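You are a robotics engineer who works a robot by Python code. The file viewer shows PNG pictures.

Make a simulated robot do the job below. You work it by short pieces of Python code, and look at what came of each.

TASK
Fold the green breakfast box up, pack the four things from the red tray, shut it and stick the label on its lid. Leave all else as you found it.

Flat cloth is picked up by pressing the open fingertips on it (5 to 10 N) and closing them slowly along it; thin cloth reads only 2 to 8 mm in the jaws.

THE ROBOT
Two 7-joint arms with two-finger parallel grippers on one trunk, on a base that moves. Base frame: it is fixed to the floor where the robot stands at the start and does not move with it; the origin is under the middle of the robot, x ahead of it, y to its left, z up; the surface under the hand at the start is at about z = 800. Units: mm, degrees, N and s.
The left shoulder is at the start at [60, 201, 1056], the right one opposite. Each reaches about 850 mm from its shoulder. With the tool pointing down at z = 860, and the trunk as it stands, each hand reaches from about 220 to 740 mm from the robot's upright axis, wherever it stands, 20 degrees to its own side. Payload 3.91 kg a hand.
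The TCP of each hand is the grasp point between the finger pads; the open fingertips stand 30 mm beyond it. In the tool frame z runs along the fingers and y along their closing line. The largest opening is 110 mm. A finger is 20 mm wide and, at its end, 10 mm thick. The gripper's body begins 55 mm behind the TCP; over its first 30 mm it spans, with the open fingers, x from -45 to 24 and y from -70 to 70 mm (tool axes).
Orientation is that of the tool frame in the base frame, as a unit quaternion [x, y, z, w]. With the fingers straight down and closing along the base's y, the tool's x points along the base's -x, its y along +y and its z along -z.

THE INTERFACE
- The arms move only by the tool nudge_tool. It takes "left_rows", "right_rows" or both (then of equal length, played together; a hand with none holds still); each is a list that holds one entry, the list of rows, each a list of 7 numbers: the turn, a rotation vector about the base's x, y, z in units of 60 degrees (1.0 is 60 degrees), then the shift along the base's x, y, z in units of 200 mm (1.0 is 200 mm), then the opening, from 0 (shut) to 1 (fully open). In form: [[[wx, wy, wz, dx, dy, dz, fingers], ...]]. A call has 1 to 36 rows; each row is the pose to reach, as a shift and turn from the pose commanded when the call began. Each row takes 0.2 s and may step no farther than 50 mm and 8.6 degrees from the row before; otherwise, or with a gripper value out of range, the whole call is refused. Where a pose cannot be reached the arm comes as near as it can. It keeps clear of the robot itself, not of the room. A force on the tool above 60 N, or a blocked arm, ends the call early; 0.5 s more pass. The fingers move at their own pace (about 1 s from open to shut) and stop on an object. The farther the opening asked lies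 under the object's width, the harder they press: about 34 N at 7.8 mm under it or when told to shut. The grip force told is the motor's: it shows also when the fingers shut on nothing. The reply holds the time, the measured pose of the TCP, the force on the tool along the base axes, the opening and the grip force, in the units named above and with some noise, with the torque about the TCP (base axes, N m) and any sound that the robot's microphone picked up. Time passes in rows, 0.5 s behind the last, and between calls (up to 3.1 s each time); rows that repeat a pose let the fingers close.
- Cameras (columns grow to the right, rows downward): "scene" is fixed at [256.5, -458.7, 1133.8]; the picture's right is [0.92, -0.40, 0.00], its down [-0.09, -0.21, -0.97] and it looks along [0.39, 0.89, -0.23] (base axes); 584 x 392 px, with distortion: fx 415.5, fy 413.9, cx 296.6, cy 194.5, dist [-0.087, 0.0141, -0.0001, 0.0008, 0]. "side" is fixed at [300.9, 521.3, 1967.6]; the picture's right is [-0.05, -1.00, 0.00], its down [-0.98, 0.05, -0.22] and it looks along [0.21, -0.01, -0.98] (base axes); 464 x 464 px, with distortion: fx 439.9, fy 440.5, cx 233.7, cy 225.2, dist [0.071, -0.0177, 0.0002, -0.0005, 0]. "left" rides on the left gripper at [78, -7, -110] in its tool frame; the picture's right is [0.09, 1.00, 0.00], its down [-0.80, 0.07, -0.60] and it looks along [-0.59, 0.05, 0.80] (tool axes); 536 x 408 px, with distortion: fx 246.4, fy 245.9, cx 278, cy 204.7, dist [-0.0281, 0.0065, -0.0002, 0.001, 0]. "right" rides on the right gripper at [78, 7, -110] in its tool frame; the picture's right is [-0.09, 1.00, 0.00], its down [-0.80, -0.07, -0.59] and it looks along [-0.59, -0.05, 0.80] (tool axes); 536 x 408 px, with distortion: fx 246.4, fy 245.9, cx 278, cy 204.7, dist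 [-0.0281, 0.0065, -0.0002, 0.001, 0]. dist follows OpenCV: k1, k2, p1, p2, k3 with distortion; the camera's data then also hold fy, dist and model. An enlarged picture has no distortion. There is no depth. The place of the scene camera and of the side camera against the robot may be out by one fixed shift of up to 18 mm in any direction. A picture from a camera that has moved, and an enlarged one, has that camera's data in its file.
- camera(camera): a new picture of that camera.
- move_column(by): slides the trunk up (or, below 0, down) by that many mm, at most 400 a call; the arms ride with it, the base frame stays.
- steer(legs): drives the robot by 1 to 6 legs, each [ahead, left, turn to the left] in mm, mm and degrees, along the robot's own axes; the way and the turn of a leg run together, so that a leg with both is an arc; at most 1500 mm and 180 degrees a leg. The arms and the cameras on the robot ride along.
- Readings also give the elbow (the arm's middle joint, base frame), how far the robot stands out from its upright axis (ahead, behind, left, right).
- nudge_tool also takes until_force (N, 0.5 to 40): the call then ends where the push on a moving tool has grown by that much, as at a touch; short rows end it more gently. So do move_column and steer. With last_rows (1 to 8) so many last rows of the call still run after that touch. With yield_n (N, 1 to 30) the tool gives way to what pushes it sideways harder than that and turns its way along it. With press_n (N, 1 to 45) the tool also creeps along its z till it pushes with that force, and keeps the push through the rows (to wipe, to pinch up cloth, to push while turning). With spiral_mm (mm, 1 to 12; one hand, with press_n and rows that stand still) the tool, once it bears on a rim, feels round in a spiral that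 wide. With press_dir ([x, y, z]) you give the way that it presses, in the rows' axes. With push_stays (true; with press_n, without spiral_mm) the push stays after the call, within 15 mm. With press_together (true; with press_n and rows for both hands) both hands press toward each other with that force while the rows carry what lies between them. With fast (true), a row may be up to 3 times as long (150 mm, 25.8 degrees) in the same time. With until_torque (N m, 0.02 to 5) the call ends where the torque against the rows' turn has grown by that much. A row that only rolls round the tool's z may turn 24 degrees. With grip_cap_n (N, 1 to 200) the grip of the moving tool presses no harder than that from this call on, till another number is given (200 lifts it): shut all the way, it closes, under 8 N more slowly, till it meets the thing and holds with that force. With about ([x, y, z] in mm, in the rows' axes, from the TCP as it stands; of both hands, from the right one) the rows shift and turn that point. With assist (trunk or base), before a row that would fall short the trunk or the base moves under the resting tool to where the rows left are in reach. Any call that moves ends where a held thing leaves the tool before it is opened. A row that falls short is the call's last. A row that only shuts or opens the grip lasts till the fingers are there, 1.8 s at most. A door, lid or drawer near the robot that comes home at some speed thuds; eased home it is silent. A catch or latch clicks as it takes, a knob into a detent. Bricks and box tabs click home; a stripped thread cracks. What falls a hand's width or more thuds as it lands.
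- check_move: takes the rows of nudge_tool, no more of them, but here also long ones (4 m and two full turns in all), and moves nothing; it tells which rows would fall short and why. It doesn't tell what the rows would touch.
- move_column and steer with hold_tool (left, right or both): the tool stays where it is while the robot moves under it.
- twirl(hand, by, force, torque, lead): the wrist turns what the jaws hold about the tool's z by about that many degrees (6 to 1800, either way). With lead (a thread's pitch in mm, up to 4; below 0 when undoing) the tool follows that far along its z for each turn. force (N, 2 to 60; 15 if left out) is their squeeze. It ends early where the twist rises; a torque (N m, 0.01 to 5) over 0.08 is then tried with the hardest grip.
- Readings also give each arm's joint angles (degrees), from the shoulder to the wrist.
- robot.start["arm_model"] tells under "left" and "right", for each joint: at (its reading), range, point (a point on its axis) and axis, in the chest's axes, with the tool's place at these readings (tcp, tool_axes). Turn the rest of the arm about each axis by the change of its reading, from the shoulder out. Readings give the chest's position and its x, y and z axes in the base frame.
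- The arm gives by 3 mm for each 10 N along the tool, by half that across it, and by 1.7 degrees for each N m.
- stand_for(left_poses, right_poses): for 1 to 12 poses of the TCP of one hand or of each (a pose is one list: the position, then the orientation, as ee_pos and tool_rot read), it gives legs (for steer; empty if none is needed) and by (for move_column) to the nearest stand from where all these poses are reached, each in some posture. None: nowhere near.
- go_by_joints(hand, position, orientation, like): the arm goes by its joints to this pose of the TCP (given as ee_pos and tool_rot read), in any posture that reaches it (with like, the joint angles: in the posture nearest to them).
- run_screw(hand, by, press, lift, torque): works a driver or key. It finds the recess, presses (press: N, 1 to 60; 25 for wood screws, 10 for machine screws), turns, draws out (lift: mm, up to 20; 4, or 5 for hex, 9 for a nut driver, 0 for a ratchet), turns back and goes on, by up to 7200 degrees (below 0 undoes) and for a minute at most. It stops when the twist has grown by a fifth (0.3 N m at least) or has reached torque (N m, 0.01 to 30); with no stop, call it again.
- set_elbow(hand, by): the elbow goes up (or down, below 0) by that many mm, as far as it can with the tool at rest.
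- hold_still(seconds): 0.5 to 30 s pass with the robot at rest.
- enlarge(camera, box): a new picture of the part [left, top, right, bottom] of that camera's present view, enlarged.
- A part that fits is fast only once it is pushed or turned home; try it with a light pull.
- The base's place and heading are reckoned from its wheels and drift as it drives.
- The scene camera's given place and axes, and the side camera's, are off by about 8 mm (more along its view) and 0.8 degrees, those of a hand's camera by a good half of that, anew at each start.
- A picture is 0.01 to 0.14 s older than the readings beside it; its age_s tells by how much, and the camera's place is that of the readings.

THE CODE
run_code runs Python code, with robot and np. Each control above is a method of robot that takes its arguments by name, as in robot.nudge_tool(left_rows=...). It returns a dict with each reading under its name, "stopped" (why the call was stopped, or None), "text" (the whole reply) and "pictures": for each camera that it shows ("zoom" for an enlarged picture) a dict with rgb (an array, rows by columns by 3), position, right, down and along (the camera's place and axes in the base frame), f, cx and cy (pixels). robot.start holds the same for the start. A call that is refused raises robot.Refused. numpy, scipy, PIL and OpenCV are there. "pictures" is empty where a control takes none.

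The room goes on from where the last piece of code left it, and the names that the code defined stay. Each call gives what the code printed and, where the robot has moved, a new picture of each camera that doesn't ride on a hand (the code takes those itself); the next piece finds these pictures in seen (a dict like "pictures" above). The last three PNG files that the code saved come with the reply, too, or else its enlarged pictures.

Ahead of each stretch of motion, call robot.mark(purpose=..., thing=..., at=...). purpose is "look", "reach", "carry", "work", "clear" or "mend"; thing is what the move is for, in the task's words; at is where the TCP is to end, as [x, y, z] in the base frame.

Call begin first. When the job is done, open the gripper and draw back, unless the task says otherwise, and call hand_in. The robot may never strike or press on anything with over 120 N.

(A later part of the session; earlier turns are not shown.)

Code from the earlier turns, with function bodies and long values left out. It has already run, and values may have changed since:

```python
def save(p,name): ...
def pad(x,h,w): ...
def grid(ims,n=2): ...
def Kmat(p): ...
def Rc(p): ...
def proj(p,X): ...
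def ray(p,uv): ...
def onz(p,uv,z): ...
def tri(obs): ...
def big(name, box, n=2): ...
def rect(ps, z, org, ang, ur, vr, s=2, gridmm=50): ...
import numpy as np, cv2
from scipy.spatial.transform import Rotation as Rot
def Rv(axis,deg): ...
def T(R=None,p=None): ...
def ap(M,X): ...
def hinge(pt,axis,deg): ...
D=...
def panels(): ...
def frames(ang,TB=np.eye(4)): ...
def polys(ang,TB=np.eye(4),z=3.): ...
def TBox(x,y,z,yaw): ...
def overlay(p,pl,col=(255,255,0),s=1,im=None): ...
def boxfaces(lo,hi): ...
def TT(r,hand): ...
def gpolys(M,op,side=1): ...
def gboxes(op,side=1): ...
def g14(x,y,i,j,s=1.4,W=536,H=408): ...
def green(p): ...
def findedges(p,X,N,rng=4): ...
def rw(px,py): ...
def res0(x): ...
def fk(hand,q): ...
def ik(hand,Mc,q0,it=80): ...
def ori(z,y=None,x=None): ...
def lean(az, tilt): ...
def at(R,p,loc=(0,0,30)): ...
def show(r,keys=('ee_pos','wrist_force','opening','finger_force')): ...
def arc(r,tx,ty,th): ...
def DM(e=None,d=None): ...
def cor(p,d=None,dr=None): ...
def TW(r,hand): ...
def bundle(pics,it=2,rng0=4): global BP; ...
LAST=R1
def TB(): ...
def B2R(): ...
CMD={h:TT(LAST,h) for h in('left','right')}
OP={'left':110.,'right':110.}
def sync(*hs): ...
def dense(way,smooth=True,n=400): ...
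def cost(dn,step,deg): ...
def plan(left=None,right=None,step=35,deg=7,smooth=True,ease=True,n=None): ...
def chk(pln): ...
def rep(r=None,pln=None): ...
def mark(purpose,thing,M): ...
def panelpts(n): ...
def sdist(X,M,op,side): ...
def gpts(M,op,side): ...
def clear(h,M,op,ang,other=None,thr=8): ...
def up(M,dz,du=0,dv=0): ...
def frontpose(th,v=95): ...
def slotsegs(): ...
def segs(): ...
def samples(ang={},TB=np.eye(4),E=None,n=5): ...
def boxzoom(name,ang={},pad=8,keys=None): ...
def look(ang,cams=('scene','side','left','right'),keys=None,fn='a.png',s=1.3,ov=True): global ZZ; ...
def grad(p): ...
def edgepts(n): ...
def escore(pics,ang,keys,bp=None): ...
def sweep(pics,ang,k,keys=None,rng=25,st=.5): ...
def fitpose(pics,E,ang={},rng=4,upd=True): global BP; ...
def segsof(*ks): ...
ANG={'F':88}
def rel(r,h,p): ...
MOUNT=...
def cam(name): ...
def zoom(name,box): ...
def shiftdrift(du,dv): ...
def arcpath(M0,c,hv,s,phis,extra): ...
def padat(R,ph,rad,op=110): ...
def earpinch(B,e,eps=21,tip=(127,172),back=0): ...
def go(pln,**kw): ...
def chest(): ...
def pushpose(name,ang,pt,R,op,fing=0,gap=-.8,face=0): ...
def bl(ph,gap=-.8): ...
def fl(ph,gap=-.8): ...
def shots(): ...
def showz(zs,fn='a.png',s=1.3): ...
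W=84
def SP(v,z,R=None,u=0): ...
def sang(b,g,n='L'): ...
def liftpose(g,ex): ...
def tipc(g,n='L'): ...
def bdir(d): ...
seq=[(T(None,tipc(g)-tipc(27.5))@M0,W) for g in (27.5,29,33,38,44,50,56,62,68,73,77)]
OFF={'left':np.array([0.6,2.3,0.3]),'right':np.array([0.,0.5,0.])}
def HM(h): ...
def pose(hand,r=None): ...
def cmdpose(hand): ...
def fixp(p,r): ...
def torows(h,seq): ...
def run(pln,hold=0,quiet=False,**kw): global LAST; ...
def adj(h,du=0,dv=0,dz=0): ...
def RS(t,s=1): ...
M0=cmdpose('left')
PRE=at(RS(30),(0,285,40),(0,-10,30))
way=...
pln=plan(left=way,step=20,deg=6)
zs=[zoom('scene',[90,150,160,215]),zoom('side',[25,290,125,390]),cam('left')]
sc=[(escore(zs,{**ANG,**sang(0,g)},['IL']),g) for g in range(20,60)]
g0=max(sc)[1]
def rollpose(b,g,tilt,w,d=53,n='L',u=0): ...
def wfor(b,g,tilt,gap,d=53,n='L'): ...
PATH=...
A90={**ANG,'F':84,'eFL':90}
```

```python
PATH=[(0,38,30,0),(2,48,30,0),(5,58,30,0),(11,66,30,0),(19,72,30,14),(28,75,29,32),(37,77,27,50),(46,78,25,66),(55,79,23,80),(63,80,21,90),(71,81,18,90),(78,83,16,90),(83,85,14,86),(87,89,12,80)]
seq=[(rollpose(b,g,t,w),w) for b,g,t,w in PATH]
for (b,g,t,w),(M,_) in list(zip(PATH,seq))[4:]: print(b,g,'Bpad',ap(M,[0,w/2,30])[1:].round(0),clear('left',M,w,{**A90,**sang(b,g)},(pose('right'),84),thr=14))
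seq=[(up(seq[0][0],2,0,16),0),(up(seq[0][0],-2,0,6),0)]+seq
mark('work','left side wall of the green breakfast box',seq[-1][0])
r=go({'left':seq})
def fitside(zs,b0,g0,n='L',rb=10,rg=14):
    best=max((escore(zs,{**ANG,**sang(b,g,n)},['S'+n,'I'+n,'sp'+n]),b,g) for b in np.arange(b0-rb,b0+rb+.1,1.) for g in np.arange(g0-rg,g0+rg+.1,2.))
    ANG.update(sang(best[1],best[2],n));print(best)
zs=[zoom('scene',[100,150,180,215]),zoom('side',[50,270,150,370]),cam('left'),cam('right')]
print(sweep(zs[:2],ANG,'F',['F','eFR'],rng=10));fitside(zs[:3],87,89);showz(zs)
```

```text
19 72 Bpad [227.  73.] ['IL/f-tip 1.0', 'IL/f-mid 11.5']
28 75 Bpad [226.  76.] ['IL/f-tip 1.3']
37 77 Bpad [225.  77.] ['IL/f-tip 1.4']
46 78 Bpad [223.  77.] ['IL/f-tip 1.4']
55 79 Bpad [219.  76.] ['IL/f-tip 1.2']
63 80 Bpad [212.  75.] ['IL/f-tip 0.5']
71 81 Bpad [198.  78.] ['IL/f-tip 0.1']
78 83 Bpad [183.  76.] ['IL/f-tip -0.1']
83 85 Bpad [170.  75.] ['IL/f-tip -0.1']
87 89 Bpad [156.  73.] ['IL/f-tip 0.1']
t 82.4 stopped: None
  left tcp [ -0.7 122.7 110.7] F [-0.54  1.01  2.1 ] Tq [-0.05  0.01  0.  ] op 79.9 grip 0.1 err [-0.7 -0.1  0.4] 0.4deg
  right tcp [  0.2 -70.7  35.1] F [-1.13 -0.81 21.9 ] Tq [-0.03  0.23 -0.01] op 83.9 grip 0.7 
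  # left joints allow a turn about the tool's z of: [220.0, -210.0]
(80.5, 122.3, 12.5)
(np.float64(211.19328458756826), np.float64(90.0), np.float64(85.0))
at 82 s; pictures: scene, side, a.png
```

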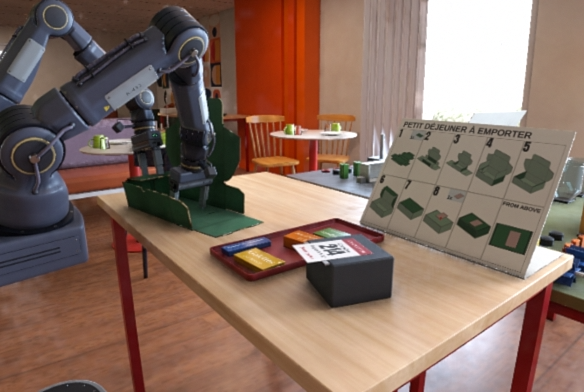

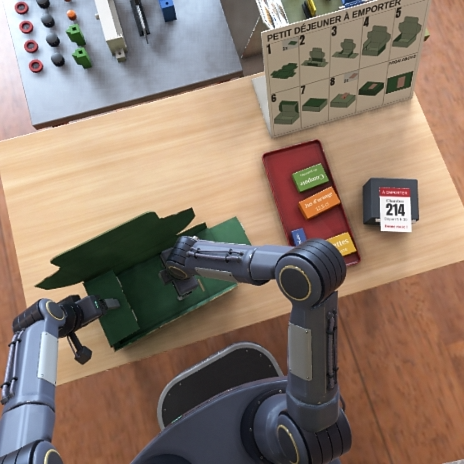

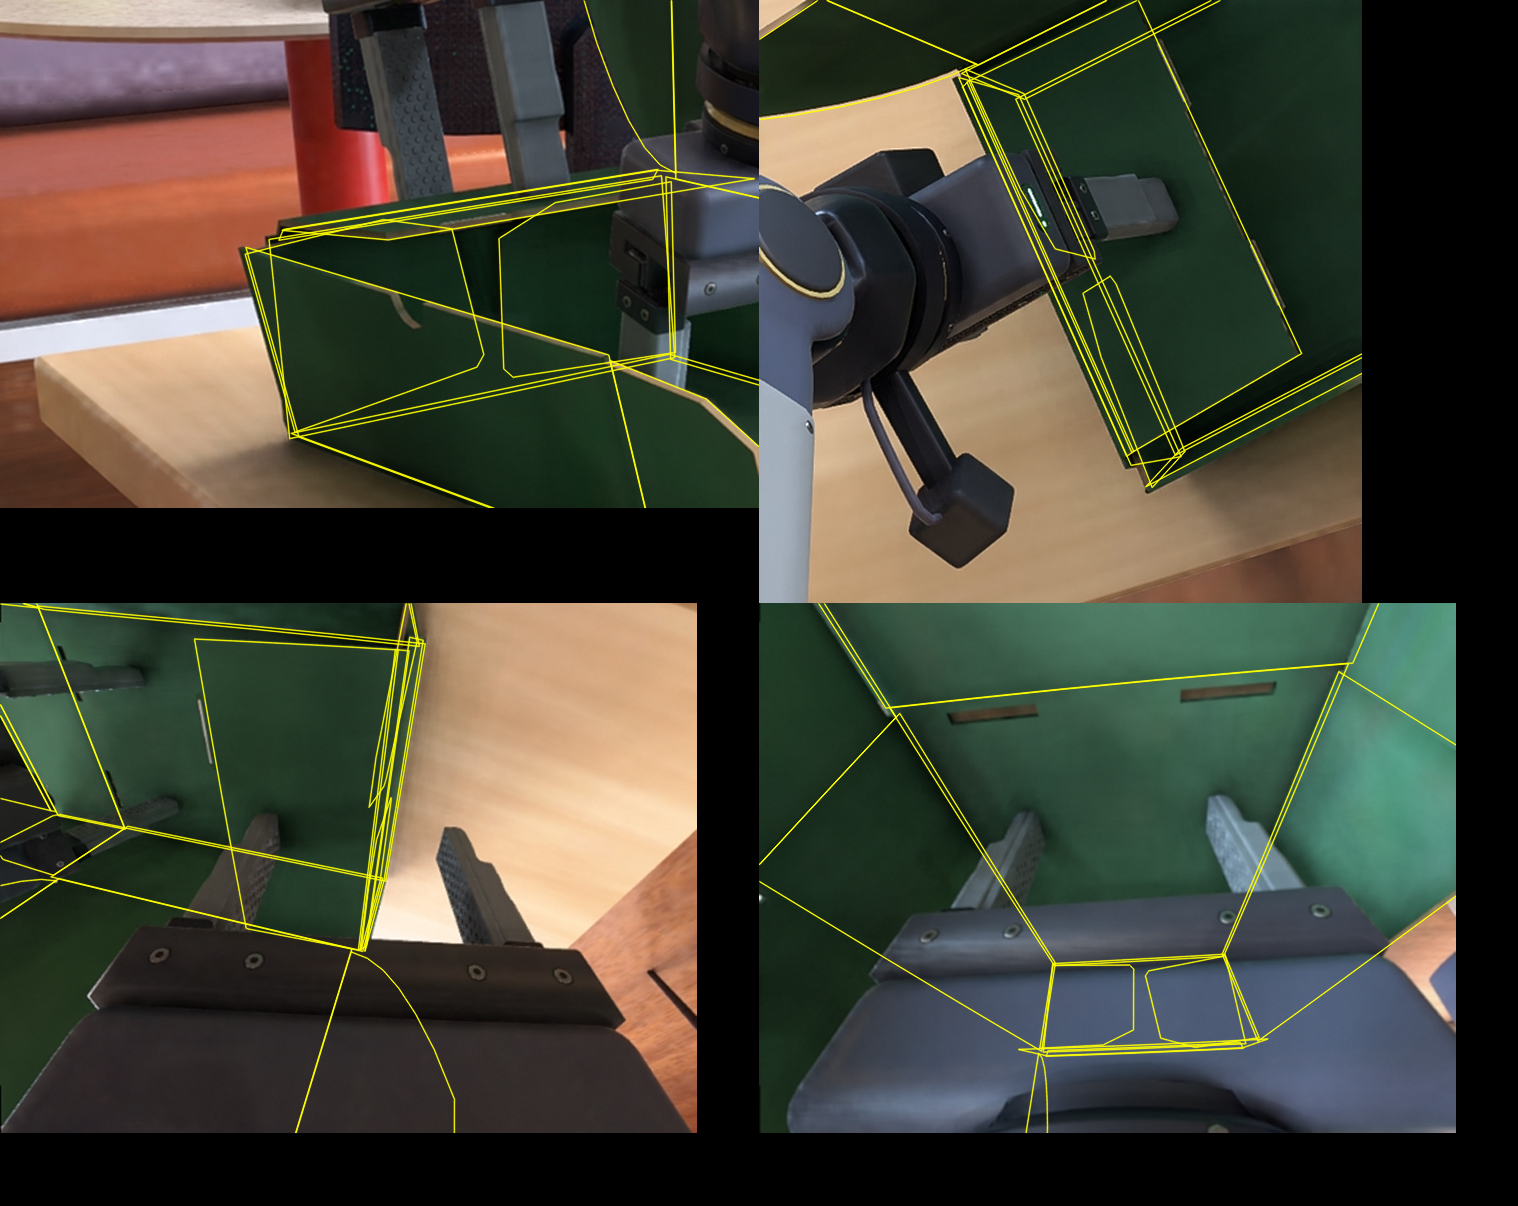

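```python
seq=[(rollpose(89.5,92,11,72),72),(rollpose(89.5,99,10,65),65)]
for g,t in ((108,9),(119,6),(130,4),(140,2),(149,0),(156,0)):
    w=wfor(89.5,g,t,2);seq.append((rollpose(89.5,g,t,w),w))
print([round(w) for M,w in seq])
mark('work','left side wall of the green breakfast box',seq[-1][0])
r=go({'left':seq})
zs=[zoom('scene',[100,150,180,215]),zoom('side',[50,270,150,370]),cam('left'),zoom('left',[170,0,400,240])]
print(sweep(zs[:2],ANG,'F',['F','eFR'],rng=10));fitside(zs[:3],89,156,rb=6);showz(zs)
```

```text
[72, 65, 59, 56, 51, 44, 38, 32]
t 84.4 stopped: None
  left tcp [ -0.8 112.3  75.6] F [-2.36 -3.32 26.  ] Tq [-0.36  0.13 -0.04] op 37.4 grip 20.3 err [-0.8 -2.6 11.9] 0.8deg
  right tcp [  0.3 -70.8  35.1] F [-1.39  0.07 23.4 ] Tq [ 0.01  0.34 -0.01] op 83.9 grip 0.3 
  # left joints allow a turn about the tool's z of: [220.0, -210.0]
(81.5, 117.0, 18.2)
(np.float64(134.33658803864503), np.float64(86.0), np.float64(142.0))
at 85 s; pictures: scene, side, a.png
```

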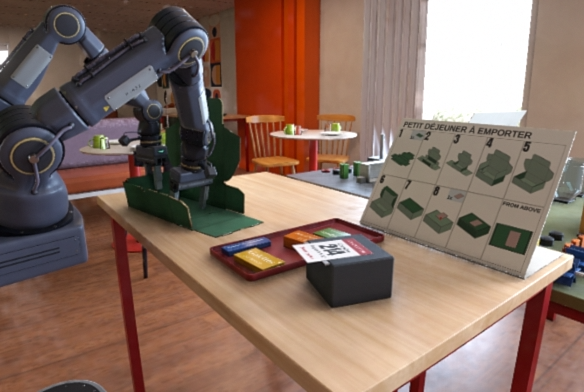

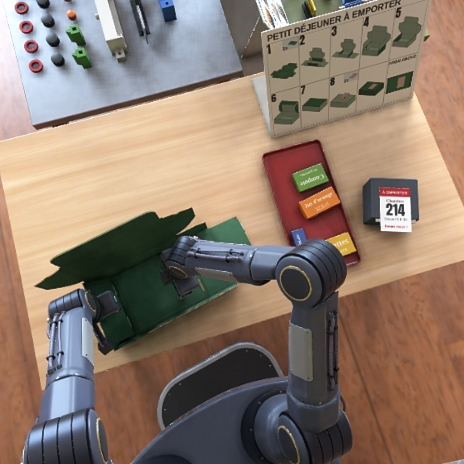

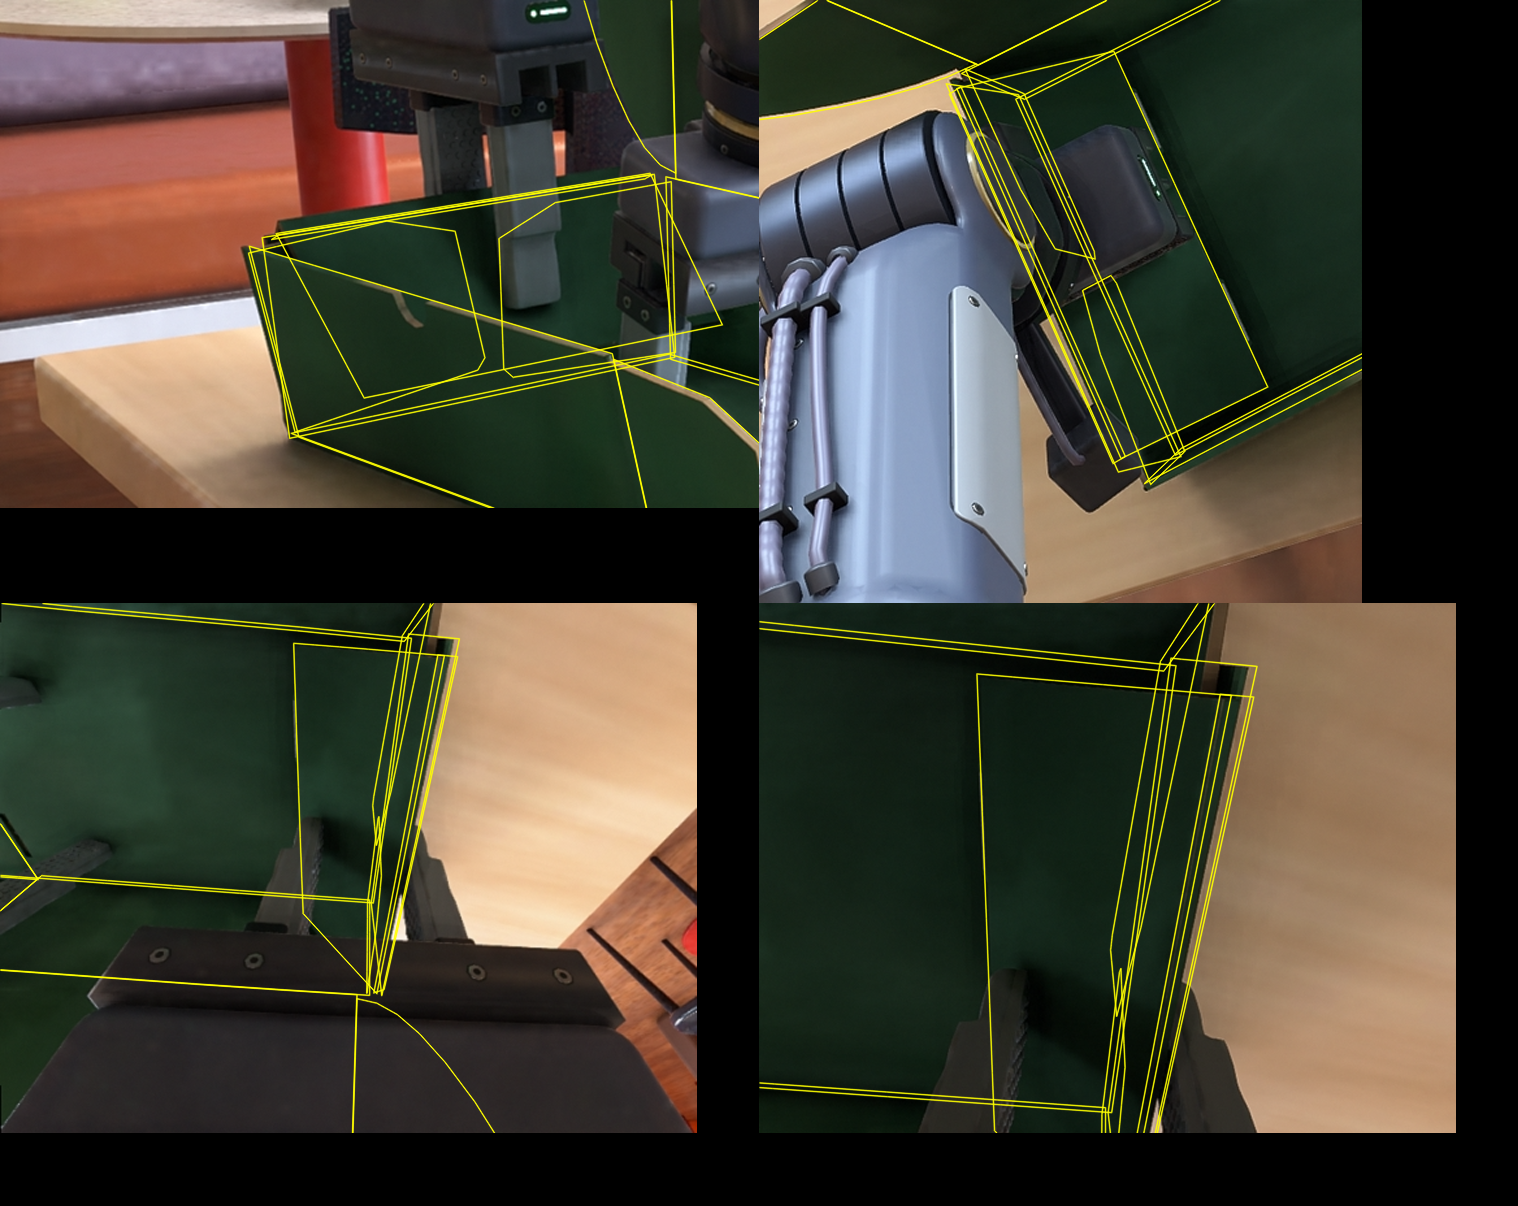

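```python
def bright(p,g=.5):
    q=dict(p);q['rgb']=(255*(p['rgb']/255.)**g).astype(np.uint8);q.pop('gx',None);q.pop('gr',None);return q
zs=[zoom('scene',[120,172,140,186]),zoom('side',[100,335,125,360]),zoom('left',[290,10,370,70]),zoom('side',[72,270,97,295])]
save(cv2.resize(grid([bright(z)['rgb'] for z in zs]),None,fx=1.3,fy=1.3,interpolation=cv2.INTER_CUBIC),'a.png')
showz([bright(z) for z in zs],'b.png')
save(cv2.resize(bright(zoom('scene',[115,160,185,215]))['rgb'],None,fx=2,fy=2,interpolation=cv2.INTER_CUBIC),'c.png')
```

```text
at 87 s; pictures: a.png, b.png, c.png
```

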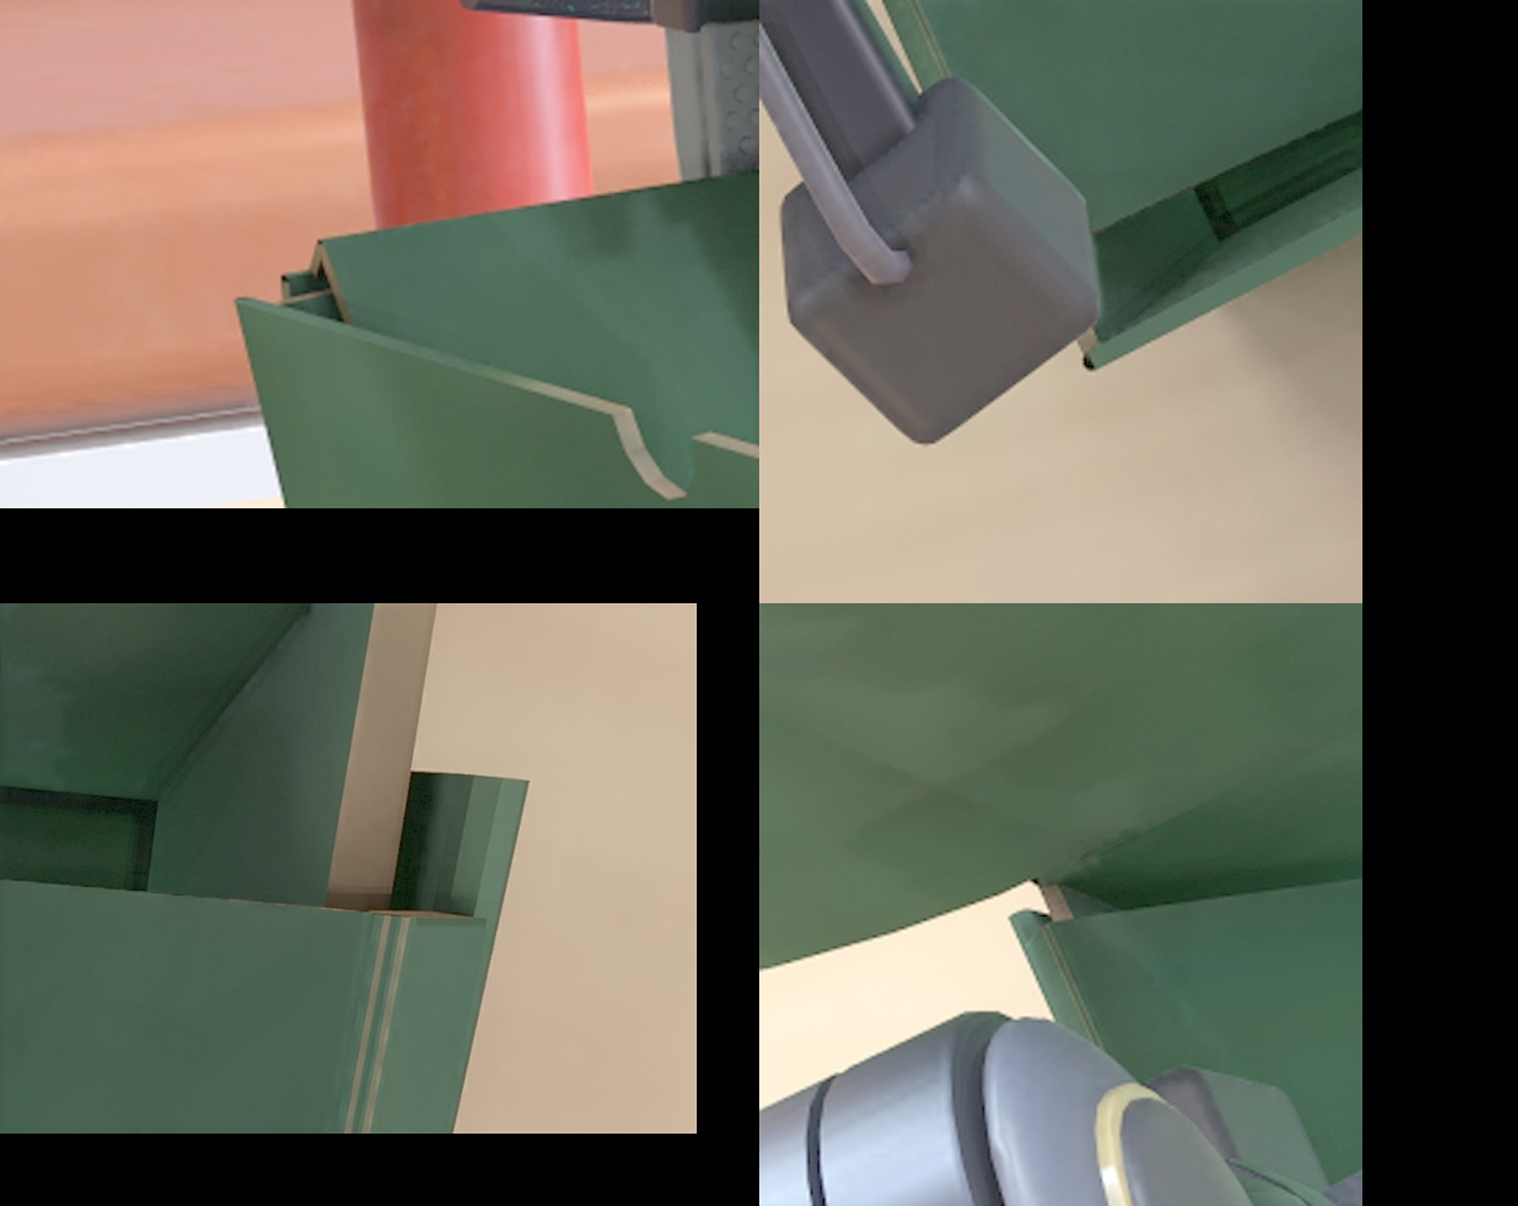

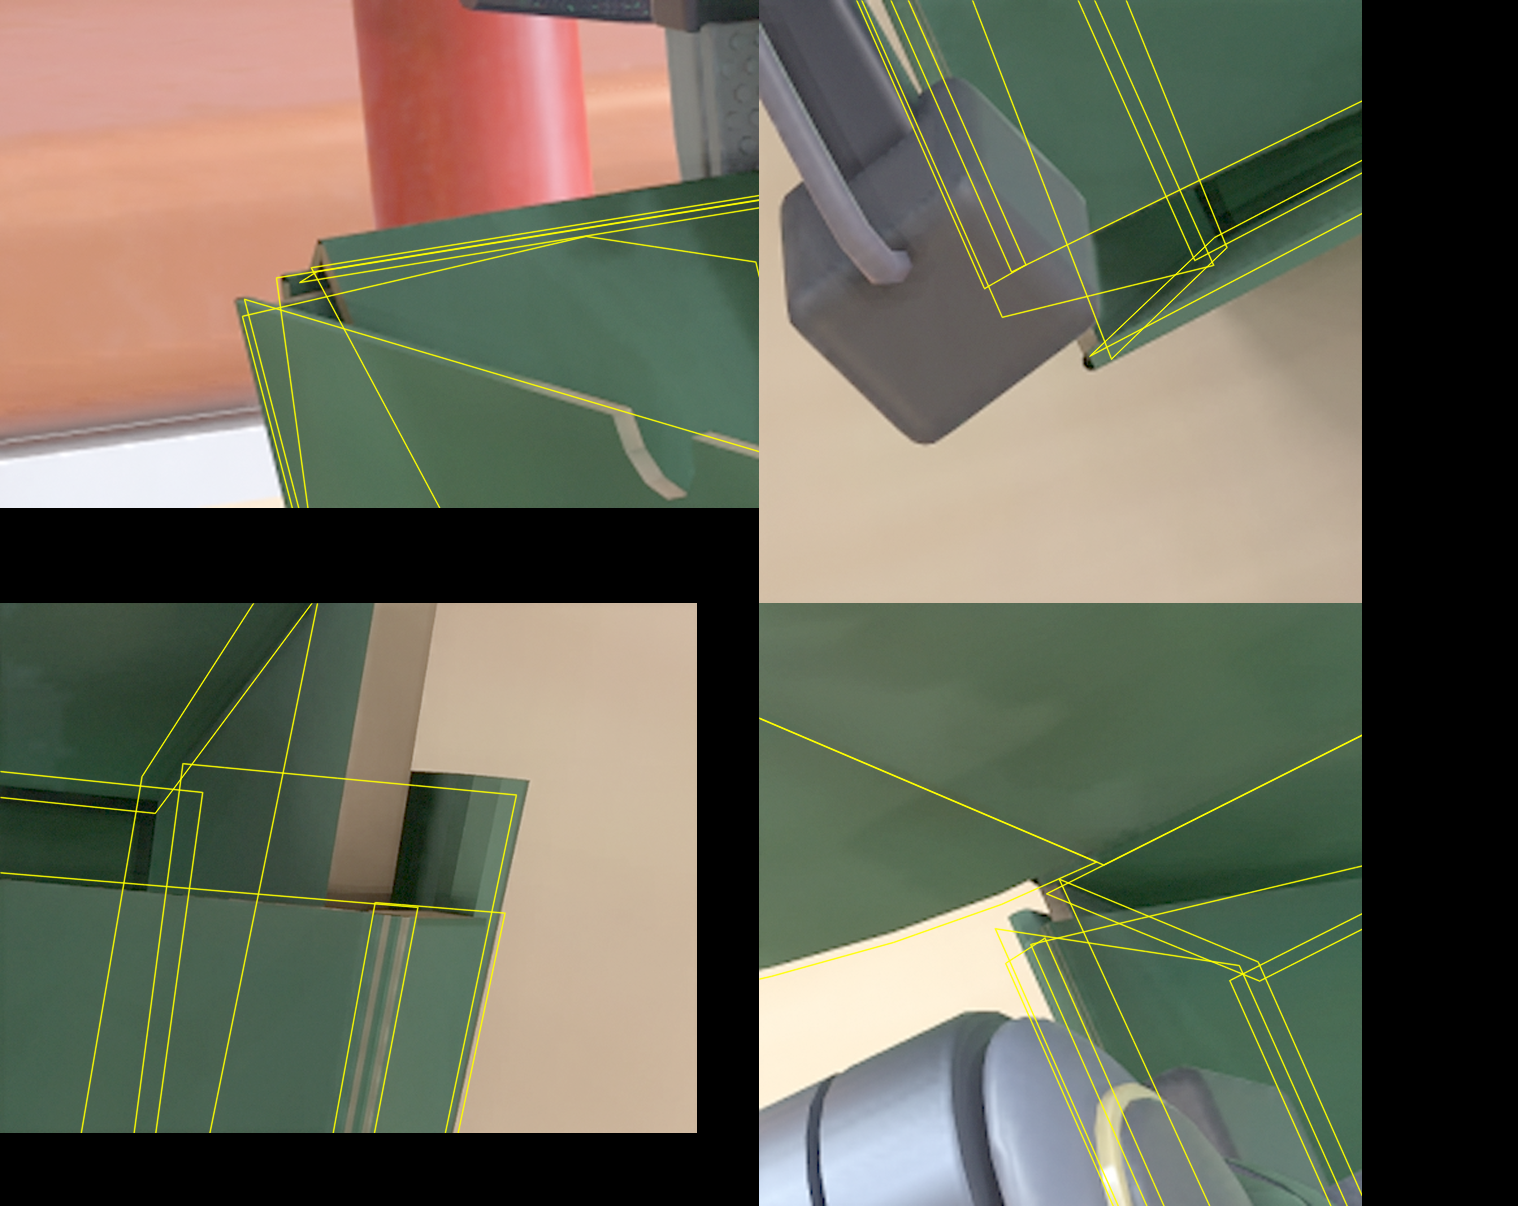

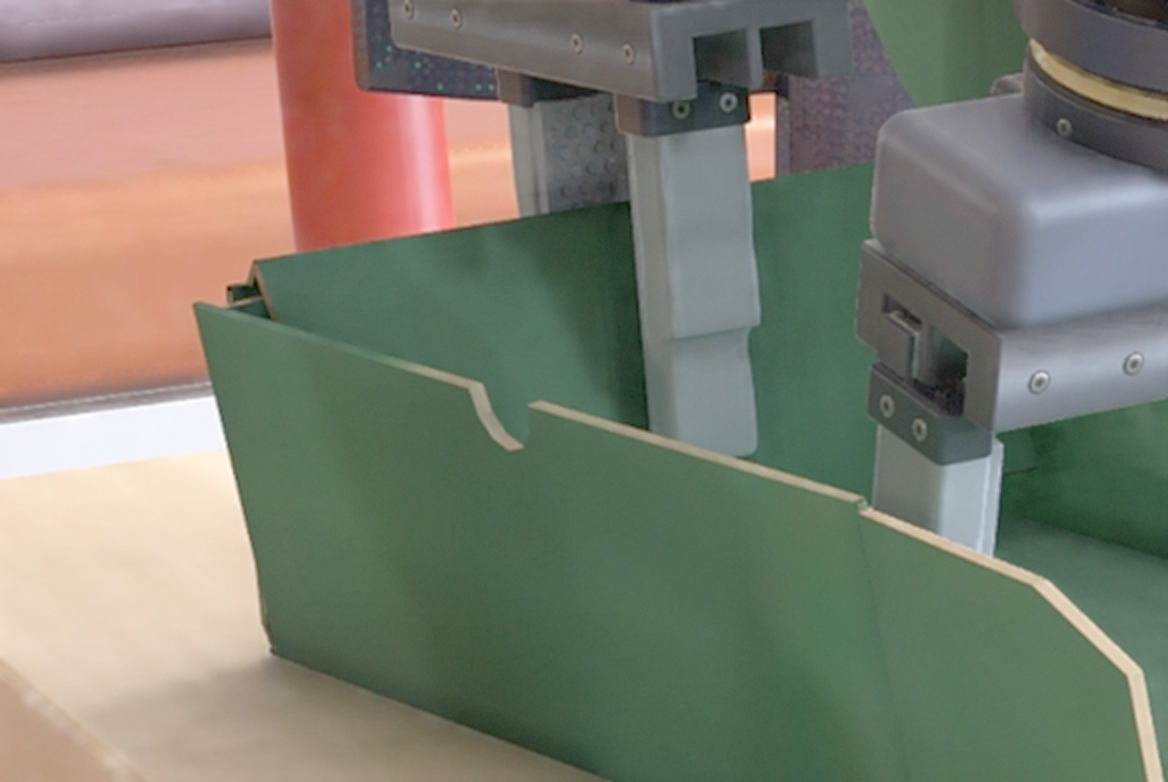

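```python
seq=[]
for g,t in ((146,0),(136,2),(126,4),(118,5)):
    w=wfor(89.5,g,t,2.5);seq.append((rollpose(89.5,g,t,w),w))
mark('mend','left side wall of the green breakfast box',seq[-1][0])
r=go({'left':seq})
adj('right',0,0,-7)
RV=ori(lean(270,0),x=(0,-1,0));R_=cmdpose('right')
FP=at(RV,(-83.5,-55,30))
way=[(up(R_,40),84),(at(ori(lean(270,8),x=(0,-1,0)),(-6,-66,93)),66),(at(RV,(-55,-58,98)),50),(at(RV,(-88,-55,92)),44),(at(RV,(-88,-55,60)),40),(at(RV,(-86,-55,30)),36)]
pln=plan(right=way,step=28)
ANG.update(sang(88,118));ANG['F']=80.5
for M,o in pln['right']: print(M[:3,3].round(0),round(o),clear('right',M,o,ANG,(pose('left'),55)))
print(chk(pln))
zs=[zoom('scene',[100,150,180,215]),zoom('scene',[120,172,140,186]),cam('left')];showz([bright(z,.7) for z in zs])
```

```text
t 87.8 stopped: None
  left tcp [ -0.7 105.8  89. ] F [-0.11  0.49 -1.  ] Tq [ 0.04 -0.03 -0.02] op 57.1 grip 1.1 err [-0.7 -0.3  1.5] 0.3deg
  right tcp [  0.3 -70.7  35.1] F [-3.89 -1.11 21.7 ] Tq [-0.05  0.22 -0.01] op 83.8 grip 0.4 
  # left joints allow a turn about the tool's z of: [220.0, -210.0]
[  0. -71.  42.] 84 ['base/f+tip 7.4', 'base/f-tip 7.2']
[  0. -71.  69.] 84 []
[ -1. -71.  96.] 77 []
[ -6. -70. 122.] 67 []
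[-30. -64. 127.] 57 []
[-56. -58. 128.] 50 []
[-83. -55. 125.] 46 []
[-88. -55. 101.] 41 []
[-87. -55.  73.] 38 []
[-86. -55.  60.] 36 ['F/f+mid 6.3']
every row is in reach
at 88 s; pictures: scene, side, a.png
```

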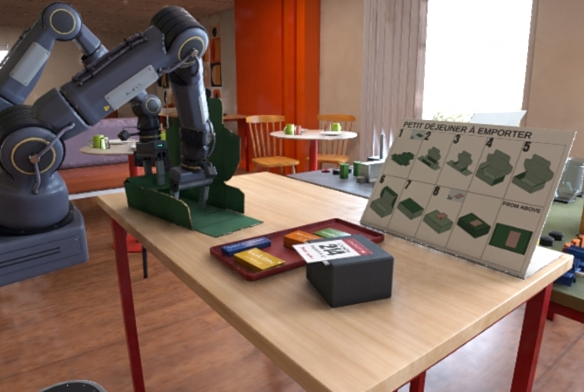

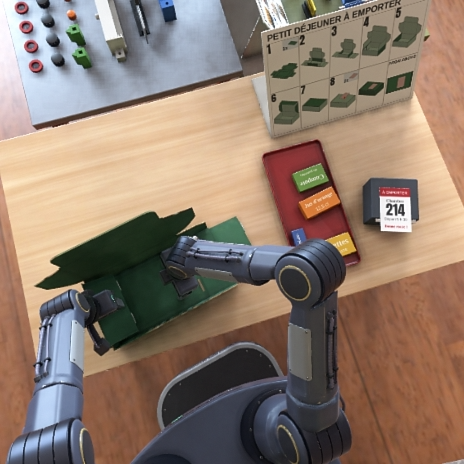

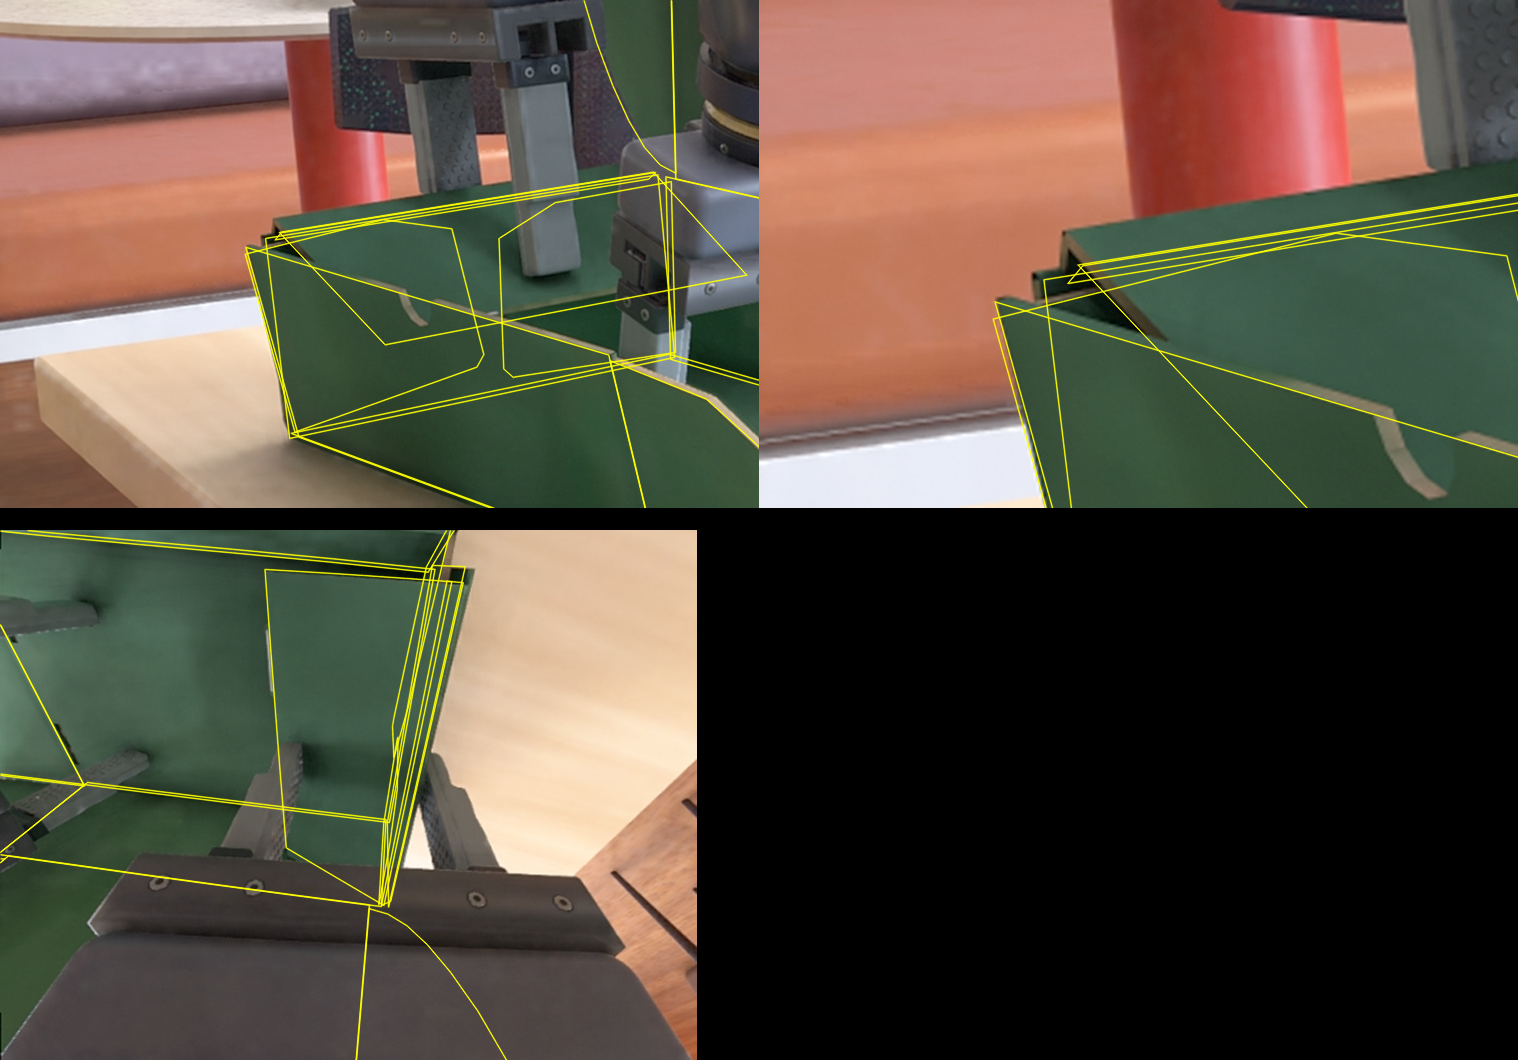

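```python
mark('mend','front wall of the green breakfast box',FP)
r=go(pln)
fitpose(big('side',[150,200,290,340],2),segsof('slot','IR'))
e=pose('right')[:3,3]-cmdpose('right')[:3,3];print(e)
```

```text
t 90.7 stopped: None
  left tcp [ -0.4 105.5  89.1] F [-0.15  0.4   1.3 ] Tq [ 0.02 -0.01  0.  ] op 56.6 grip 0.3 
  right tcp [-87.  -56.5  58.2] F [-0.12 -0.27  0.7 ] Tq [ 0.01 -0.01 -0.03] op 40.8 grip 0.0 err [-1.  -1.5 -1.8] 0.7deg
  # right joints allow a turn about the tool's z of: [280.0, -160.0]
pose [407.33 733.45 799.49  24.83] moved [ 0.5 -2.3  0. ] 0.1 n 65 med 0.18
[-1.00803949 -1.5116794  -1.78918164]
at 91 s; pictures: scene, side, 505_zoom.png, 506_zoom.png, 507_zoom.png
```

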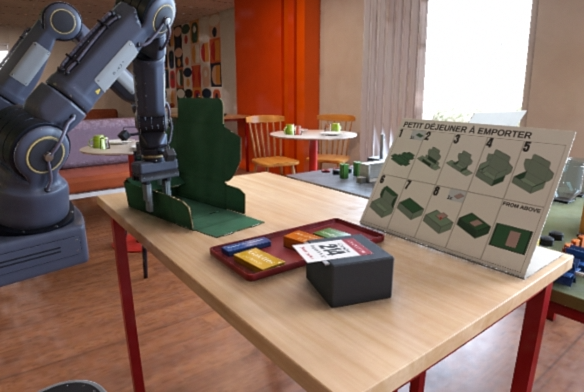

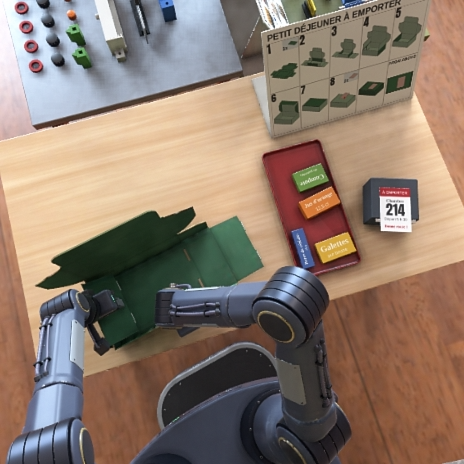

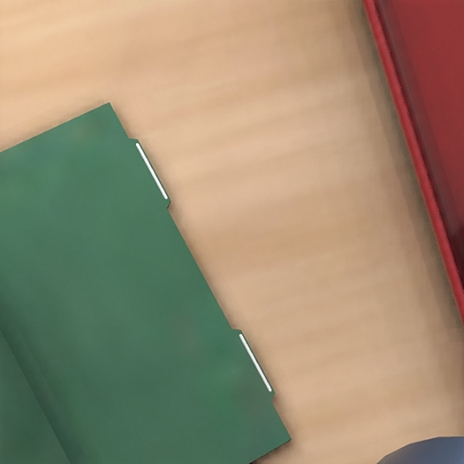

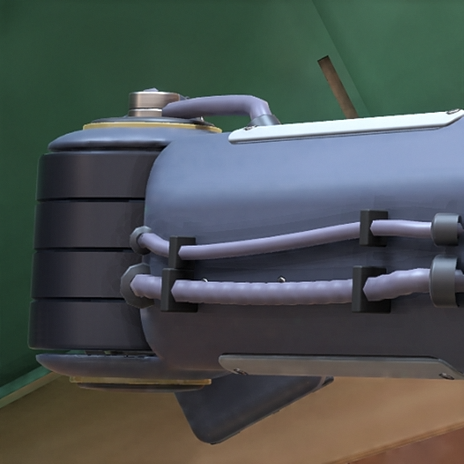

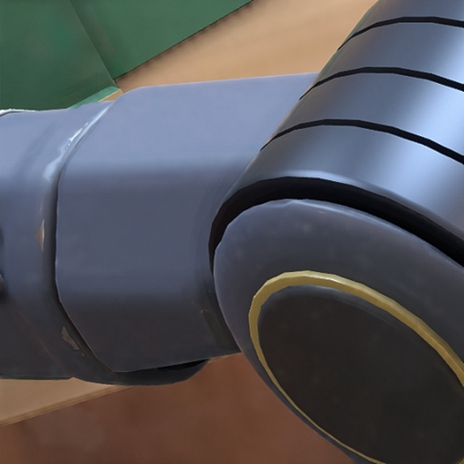

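```python
FP=at(ori(lean(0,1),x=(0,-1,0)),(-81.8,-54,30))
mark('mend','front wall of the green breakfast box',FP)
r=run({'right':[(up(FP,0,-2),24),(up(FP,0,-.5),10),(FP,0),(FP,0),(FP,0),(up(FP,-1.5),0),(up(FP,-3),0)]},hold=1)
fitpose(big('side',[150,200,290,340],2),segsof('slot','IR'))
zs=[zoom('scene',[110,150,210,240]),zoom('scene',[120,172,140,186]),cam('left'),cam('right')]
print(sweep(zs[:1],ANG,'F',['F','eFR'],rng=12));showz([bright(z,.7) for z in zs])
```

```text
t 92.6 stopped: None
  left tcp [ -0.8 107.7  88.9] F [-0.02  0.45  0.5 ] Tq [ 0.02 -0.01 -0.01] op 56.7 grip 0.3 
  right tcp [-83.7 -55.2  57.7] F [-0.41 -0.91  7.  ] Tq [-0.03 -0.01 -0.06] op 2.7 grip 34.0 err [-2.5 -1.2  0.7] 0.4deg
  # right joints allow a turn about the tool's z of: [280.0, -160.0]
pose [407.41 733.15 799.49  25.08] moved [-0.1 -0.3  0. ] 0.25 n 58 med 0.16
(91.0, 100.9, 24.1)
at 93 s; pictures: scene, side, a.png
```

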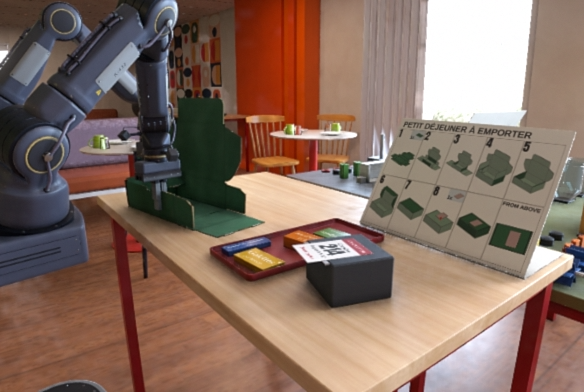

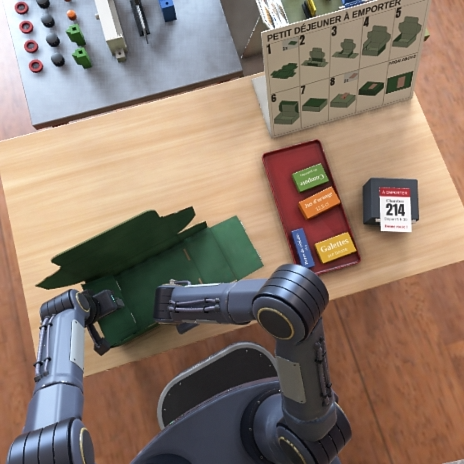

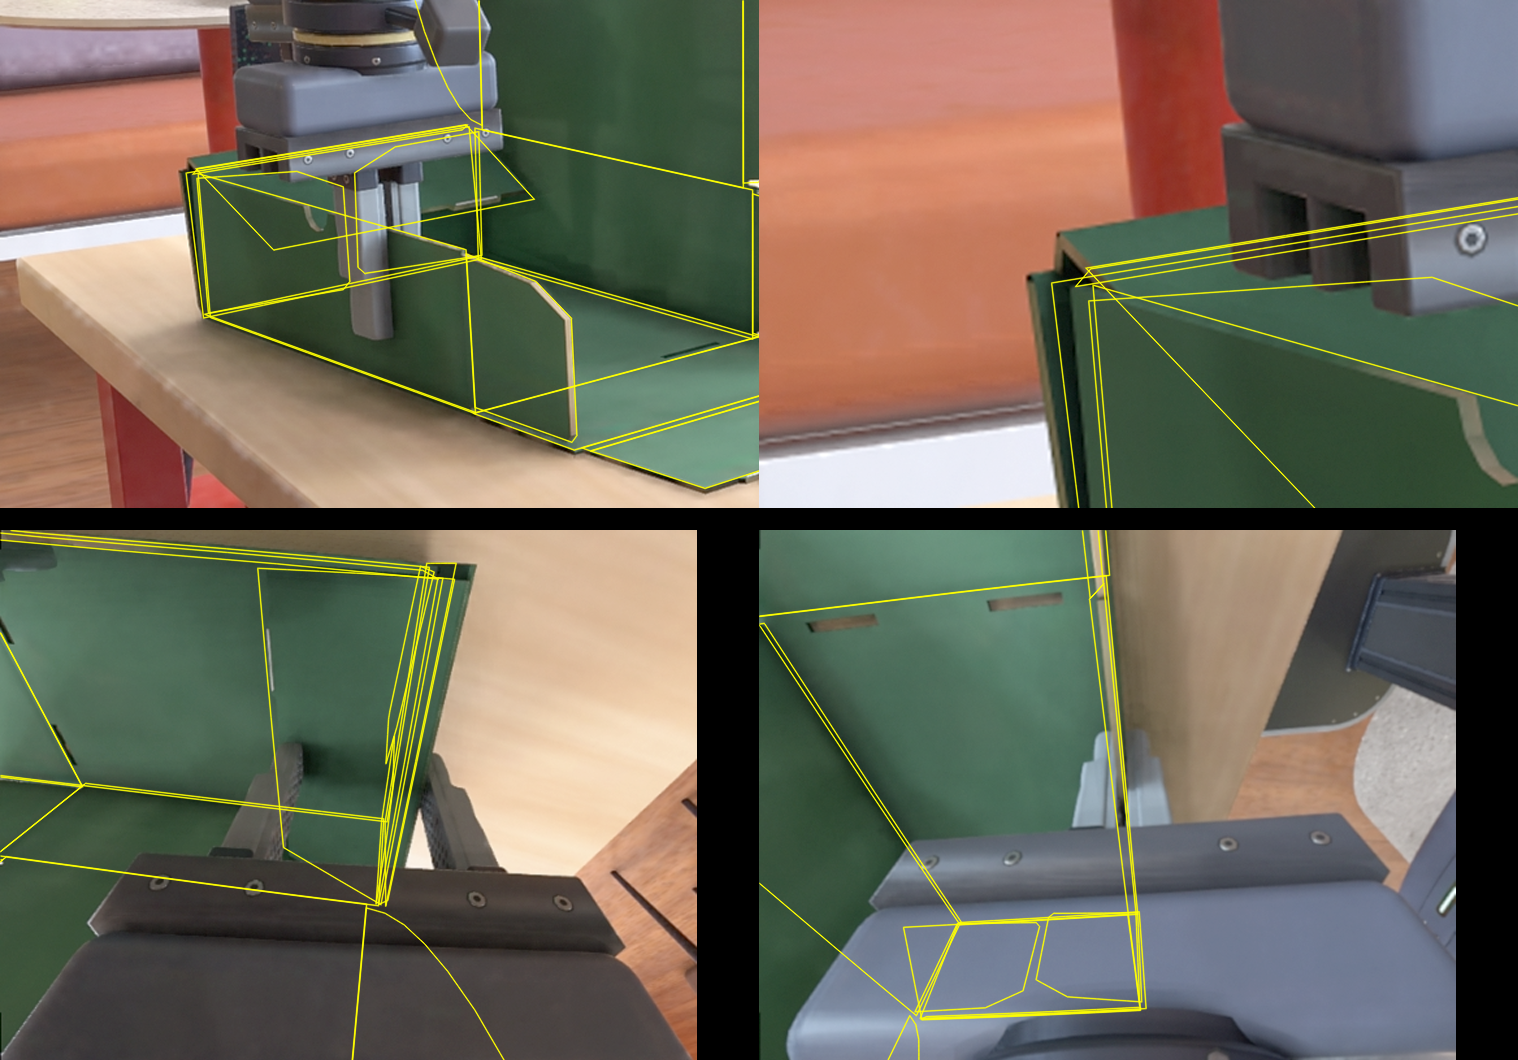

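```python
seq=[]
for g,t in ((118,5),(126,4),(134,2),(142,1),(150,0),(157,0)):
    w=wfor(89.5,g,t,.5);seq.append((rollpose(89.5,g,t,w),w))
print([round(w) for M,w in seq])
mark('work','left side wall of the green breakfast box',seq[-1][0])
r=go({'left':seq},until_force=10)
zs=[zoom('scene',[110,150,210,240]),zoom('scene',[120,172,140,186]),cam('left'),zoom('left',[290,10,370,70])]
save(cv2.resize(grid([bright(z)['rgb'] for z in zs]),None,fx=1.3,fy=1.3,interpolation=cv2.INTER_CUBIC),'a.png')
```

```text
[54, 51, 47, 42, 36, 30]
t 94.3 stopped: None
  left tcp [ -0.3 114.   62.9] F [ 0.06 -1.56  2.5 ] Tq [-0.05 -0.02  0.  ] op 30.5 grip 0.2 err [-0.3 -0.5 -0.3] 0.4deg
  right tcp [-84.  -54.8  57.7] F [-0.4  -1.36  6.3 ] Tq [-0.03  0.   -0.04] op 2.7 grip 33.7 
  # left joints allow a turn about the tool's z of: [230.0, -210.0]
at 94 s; pictures: scene, side, a.png
```

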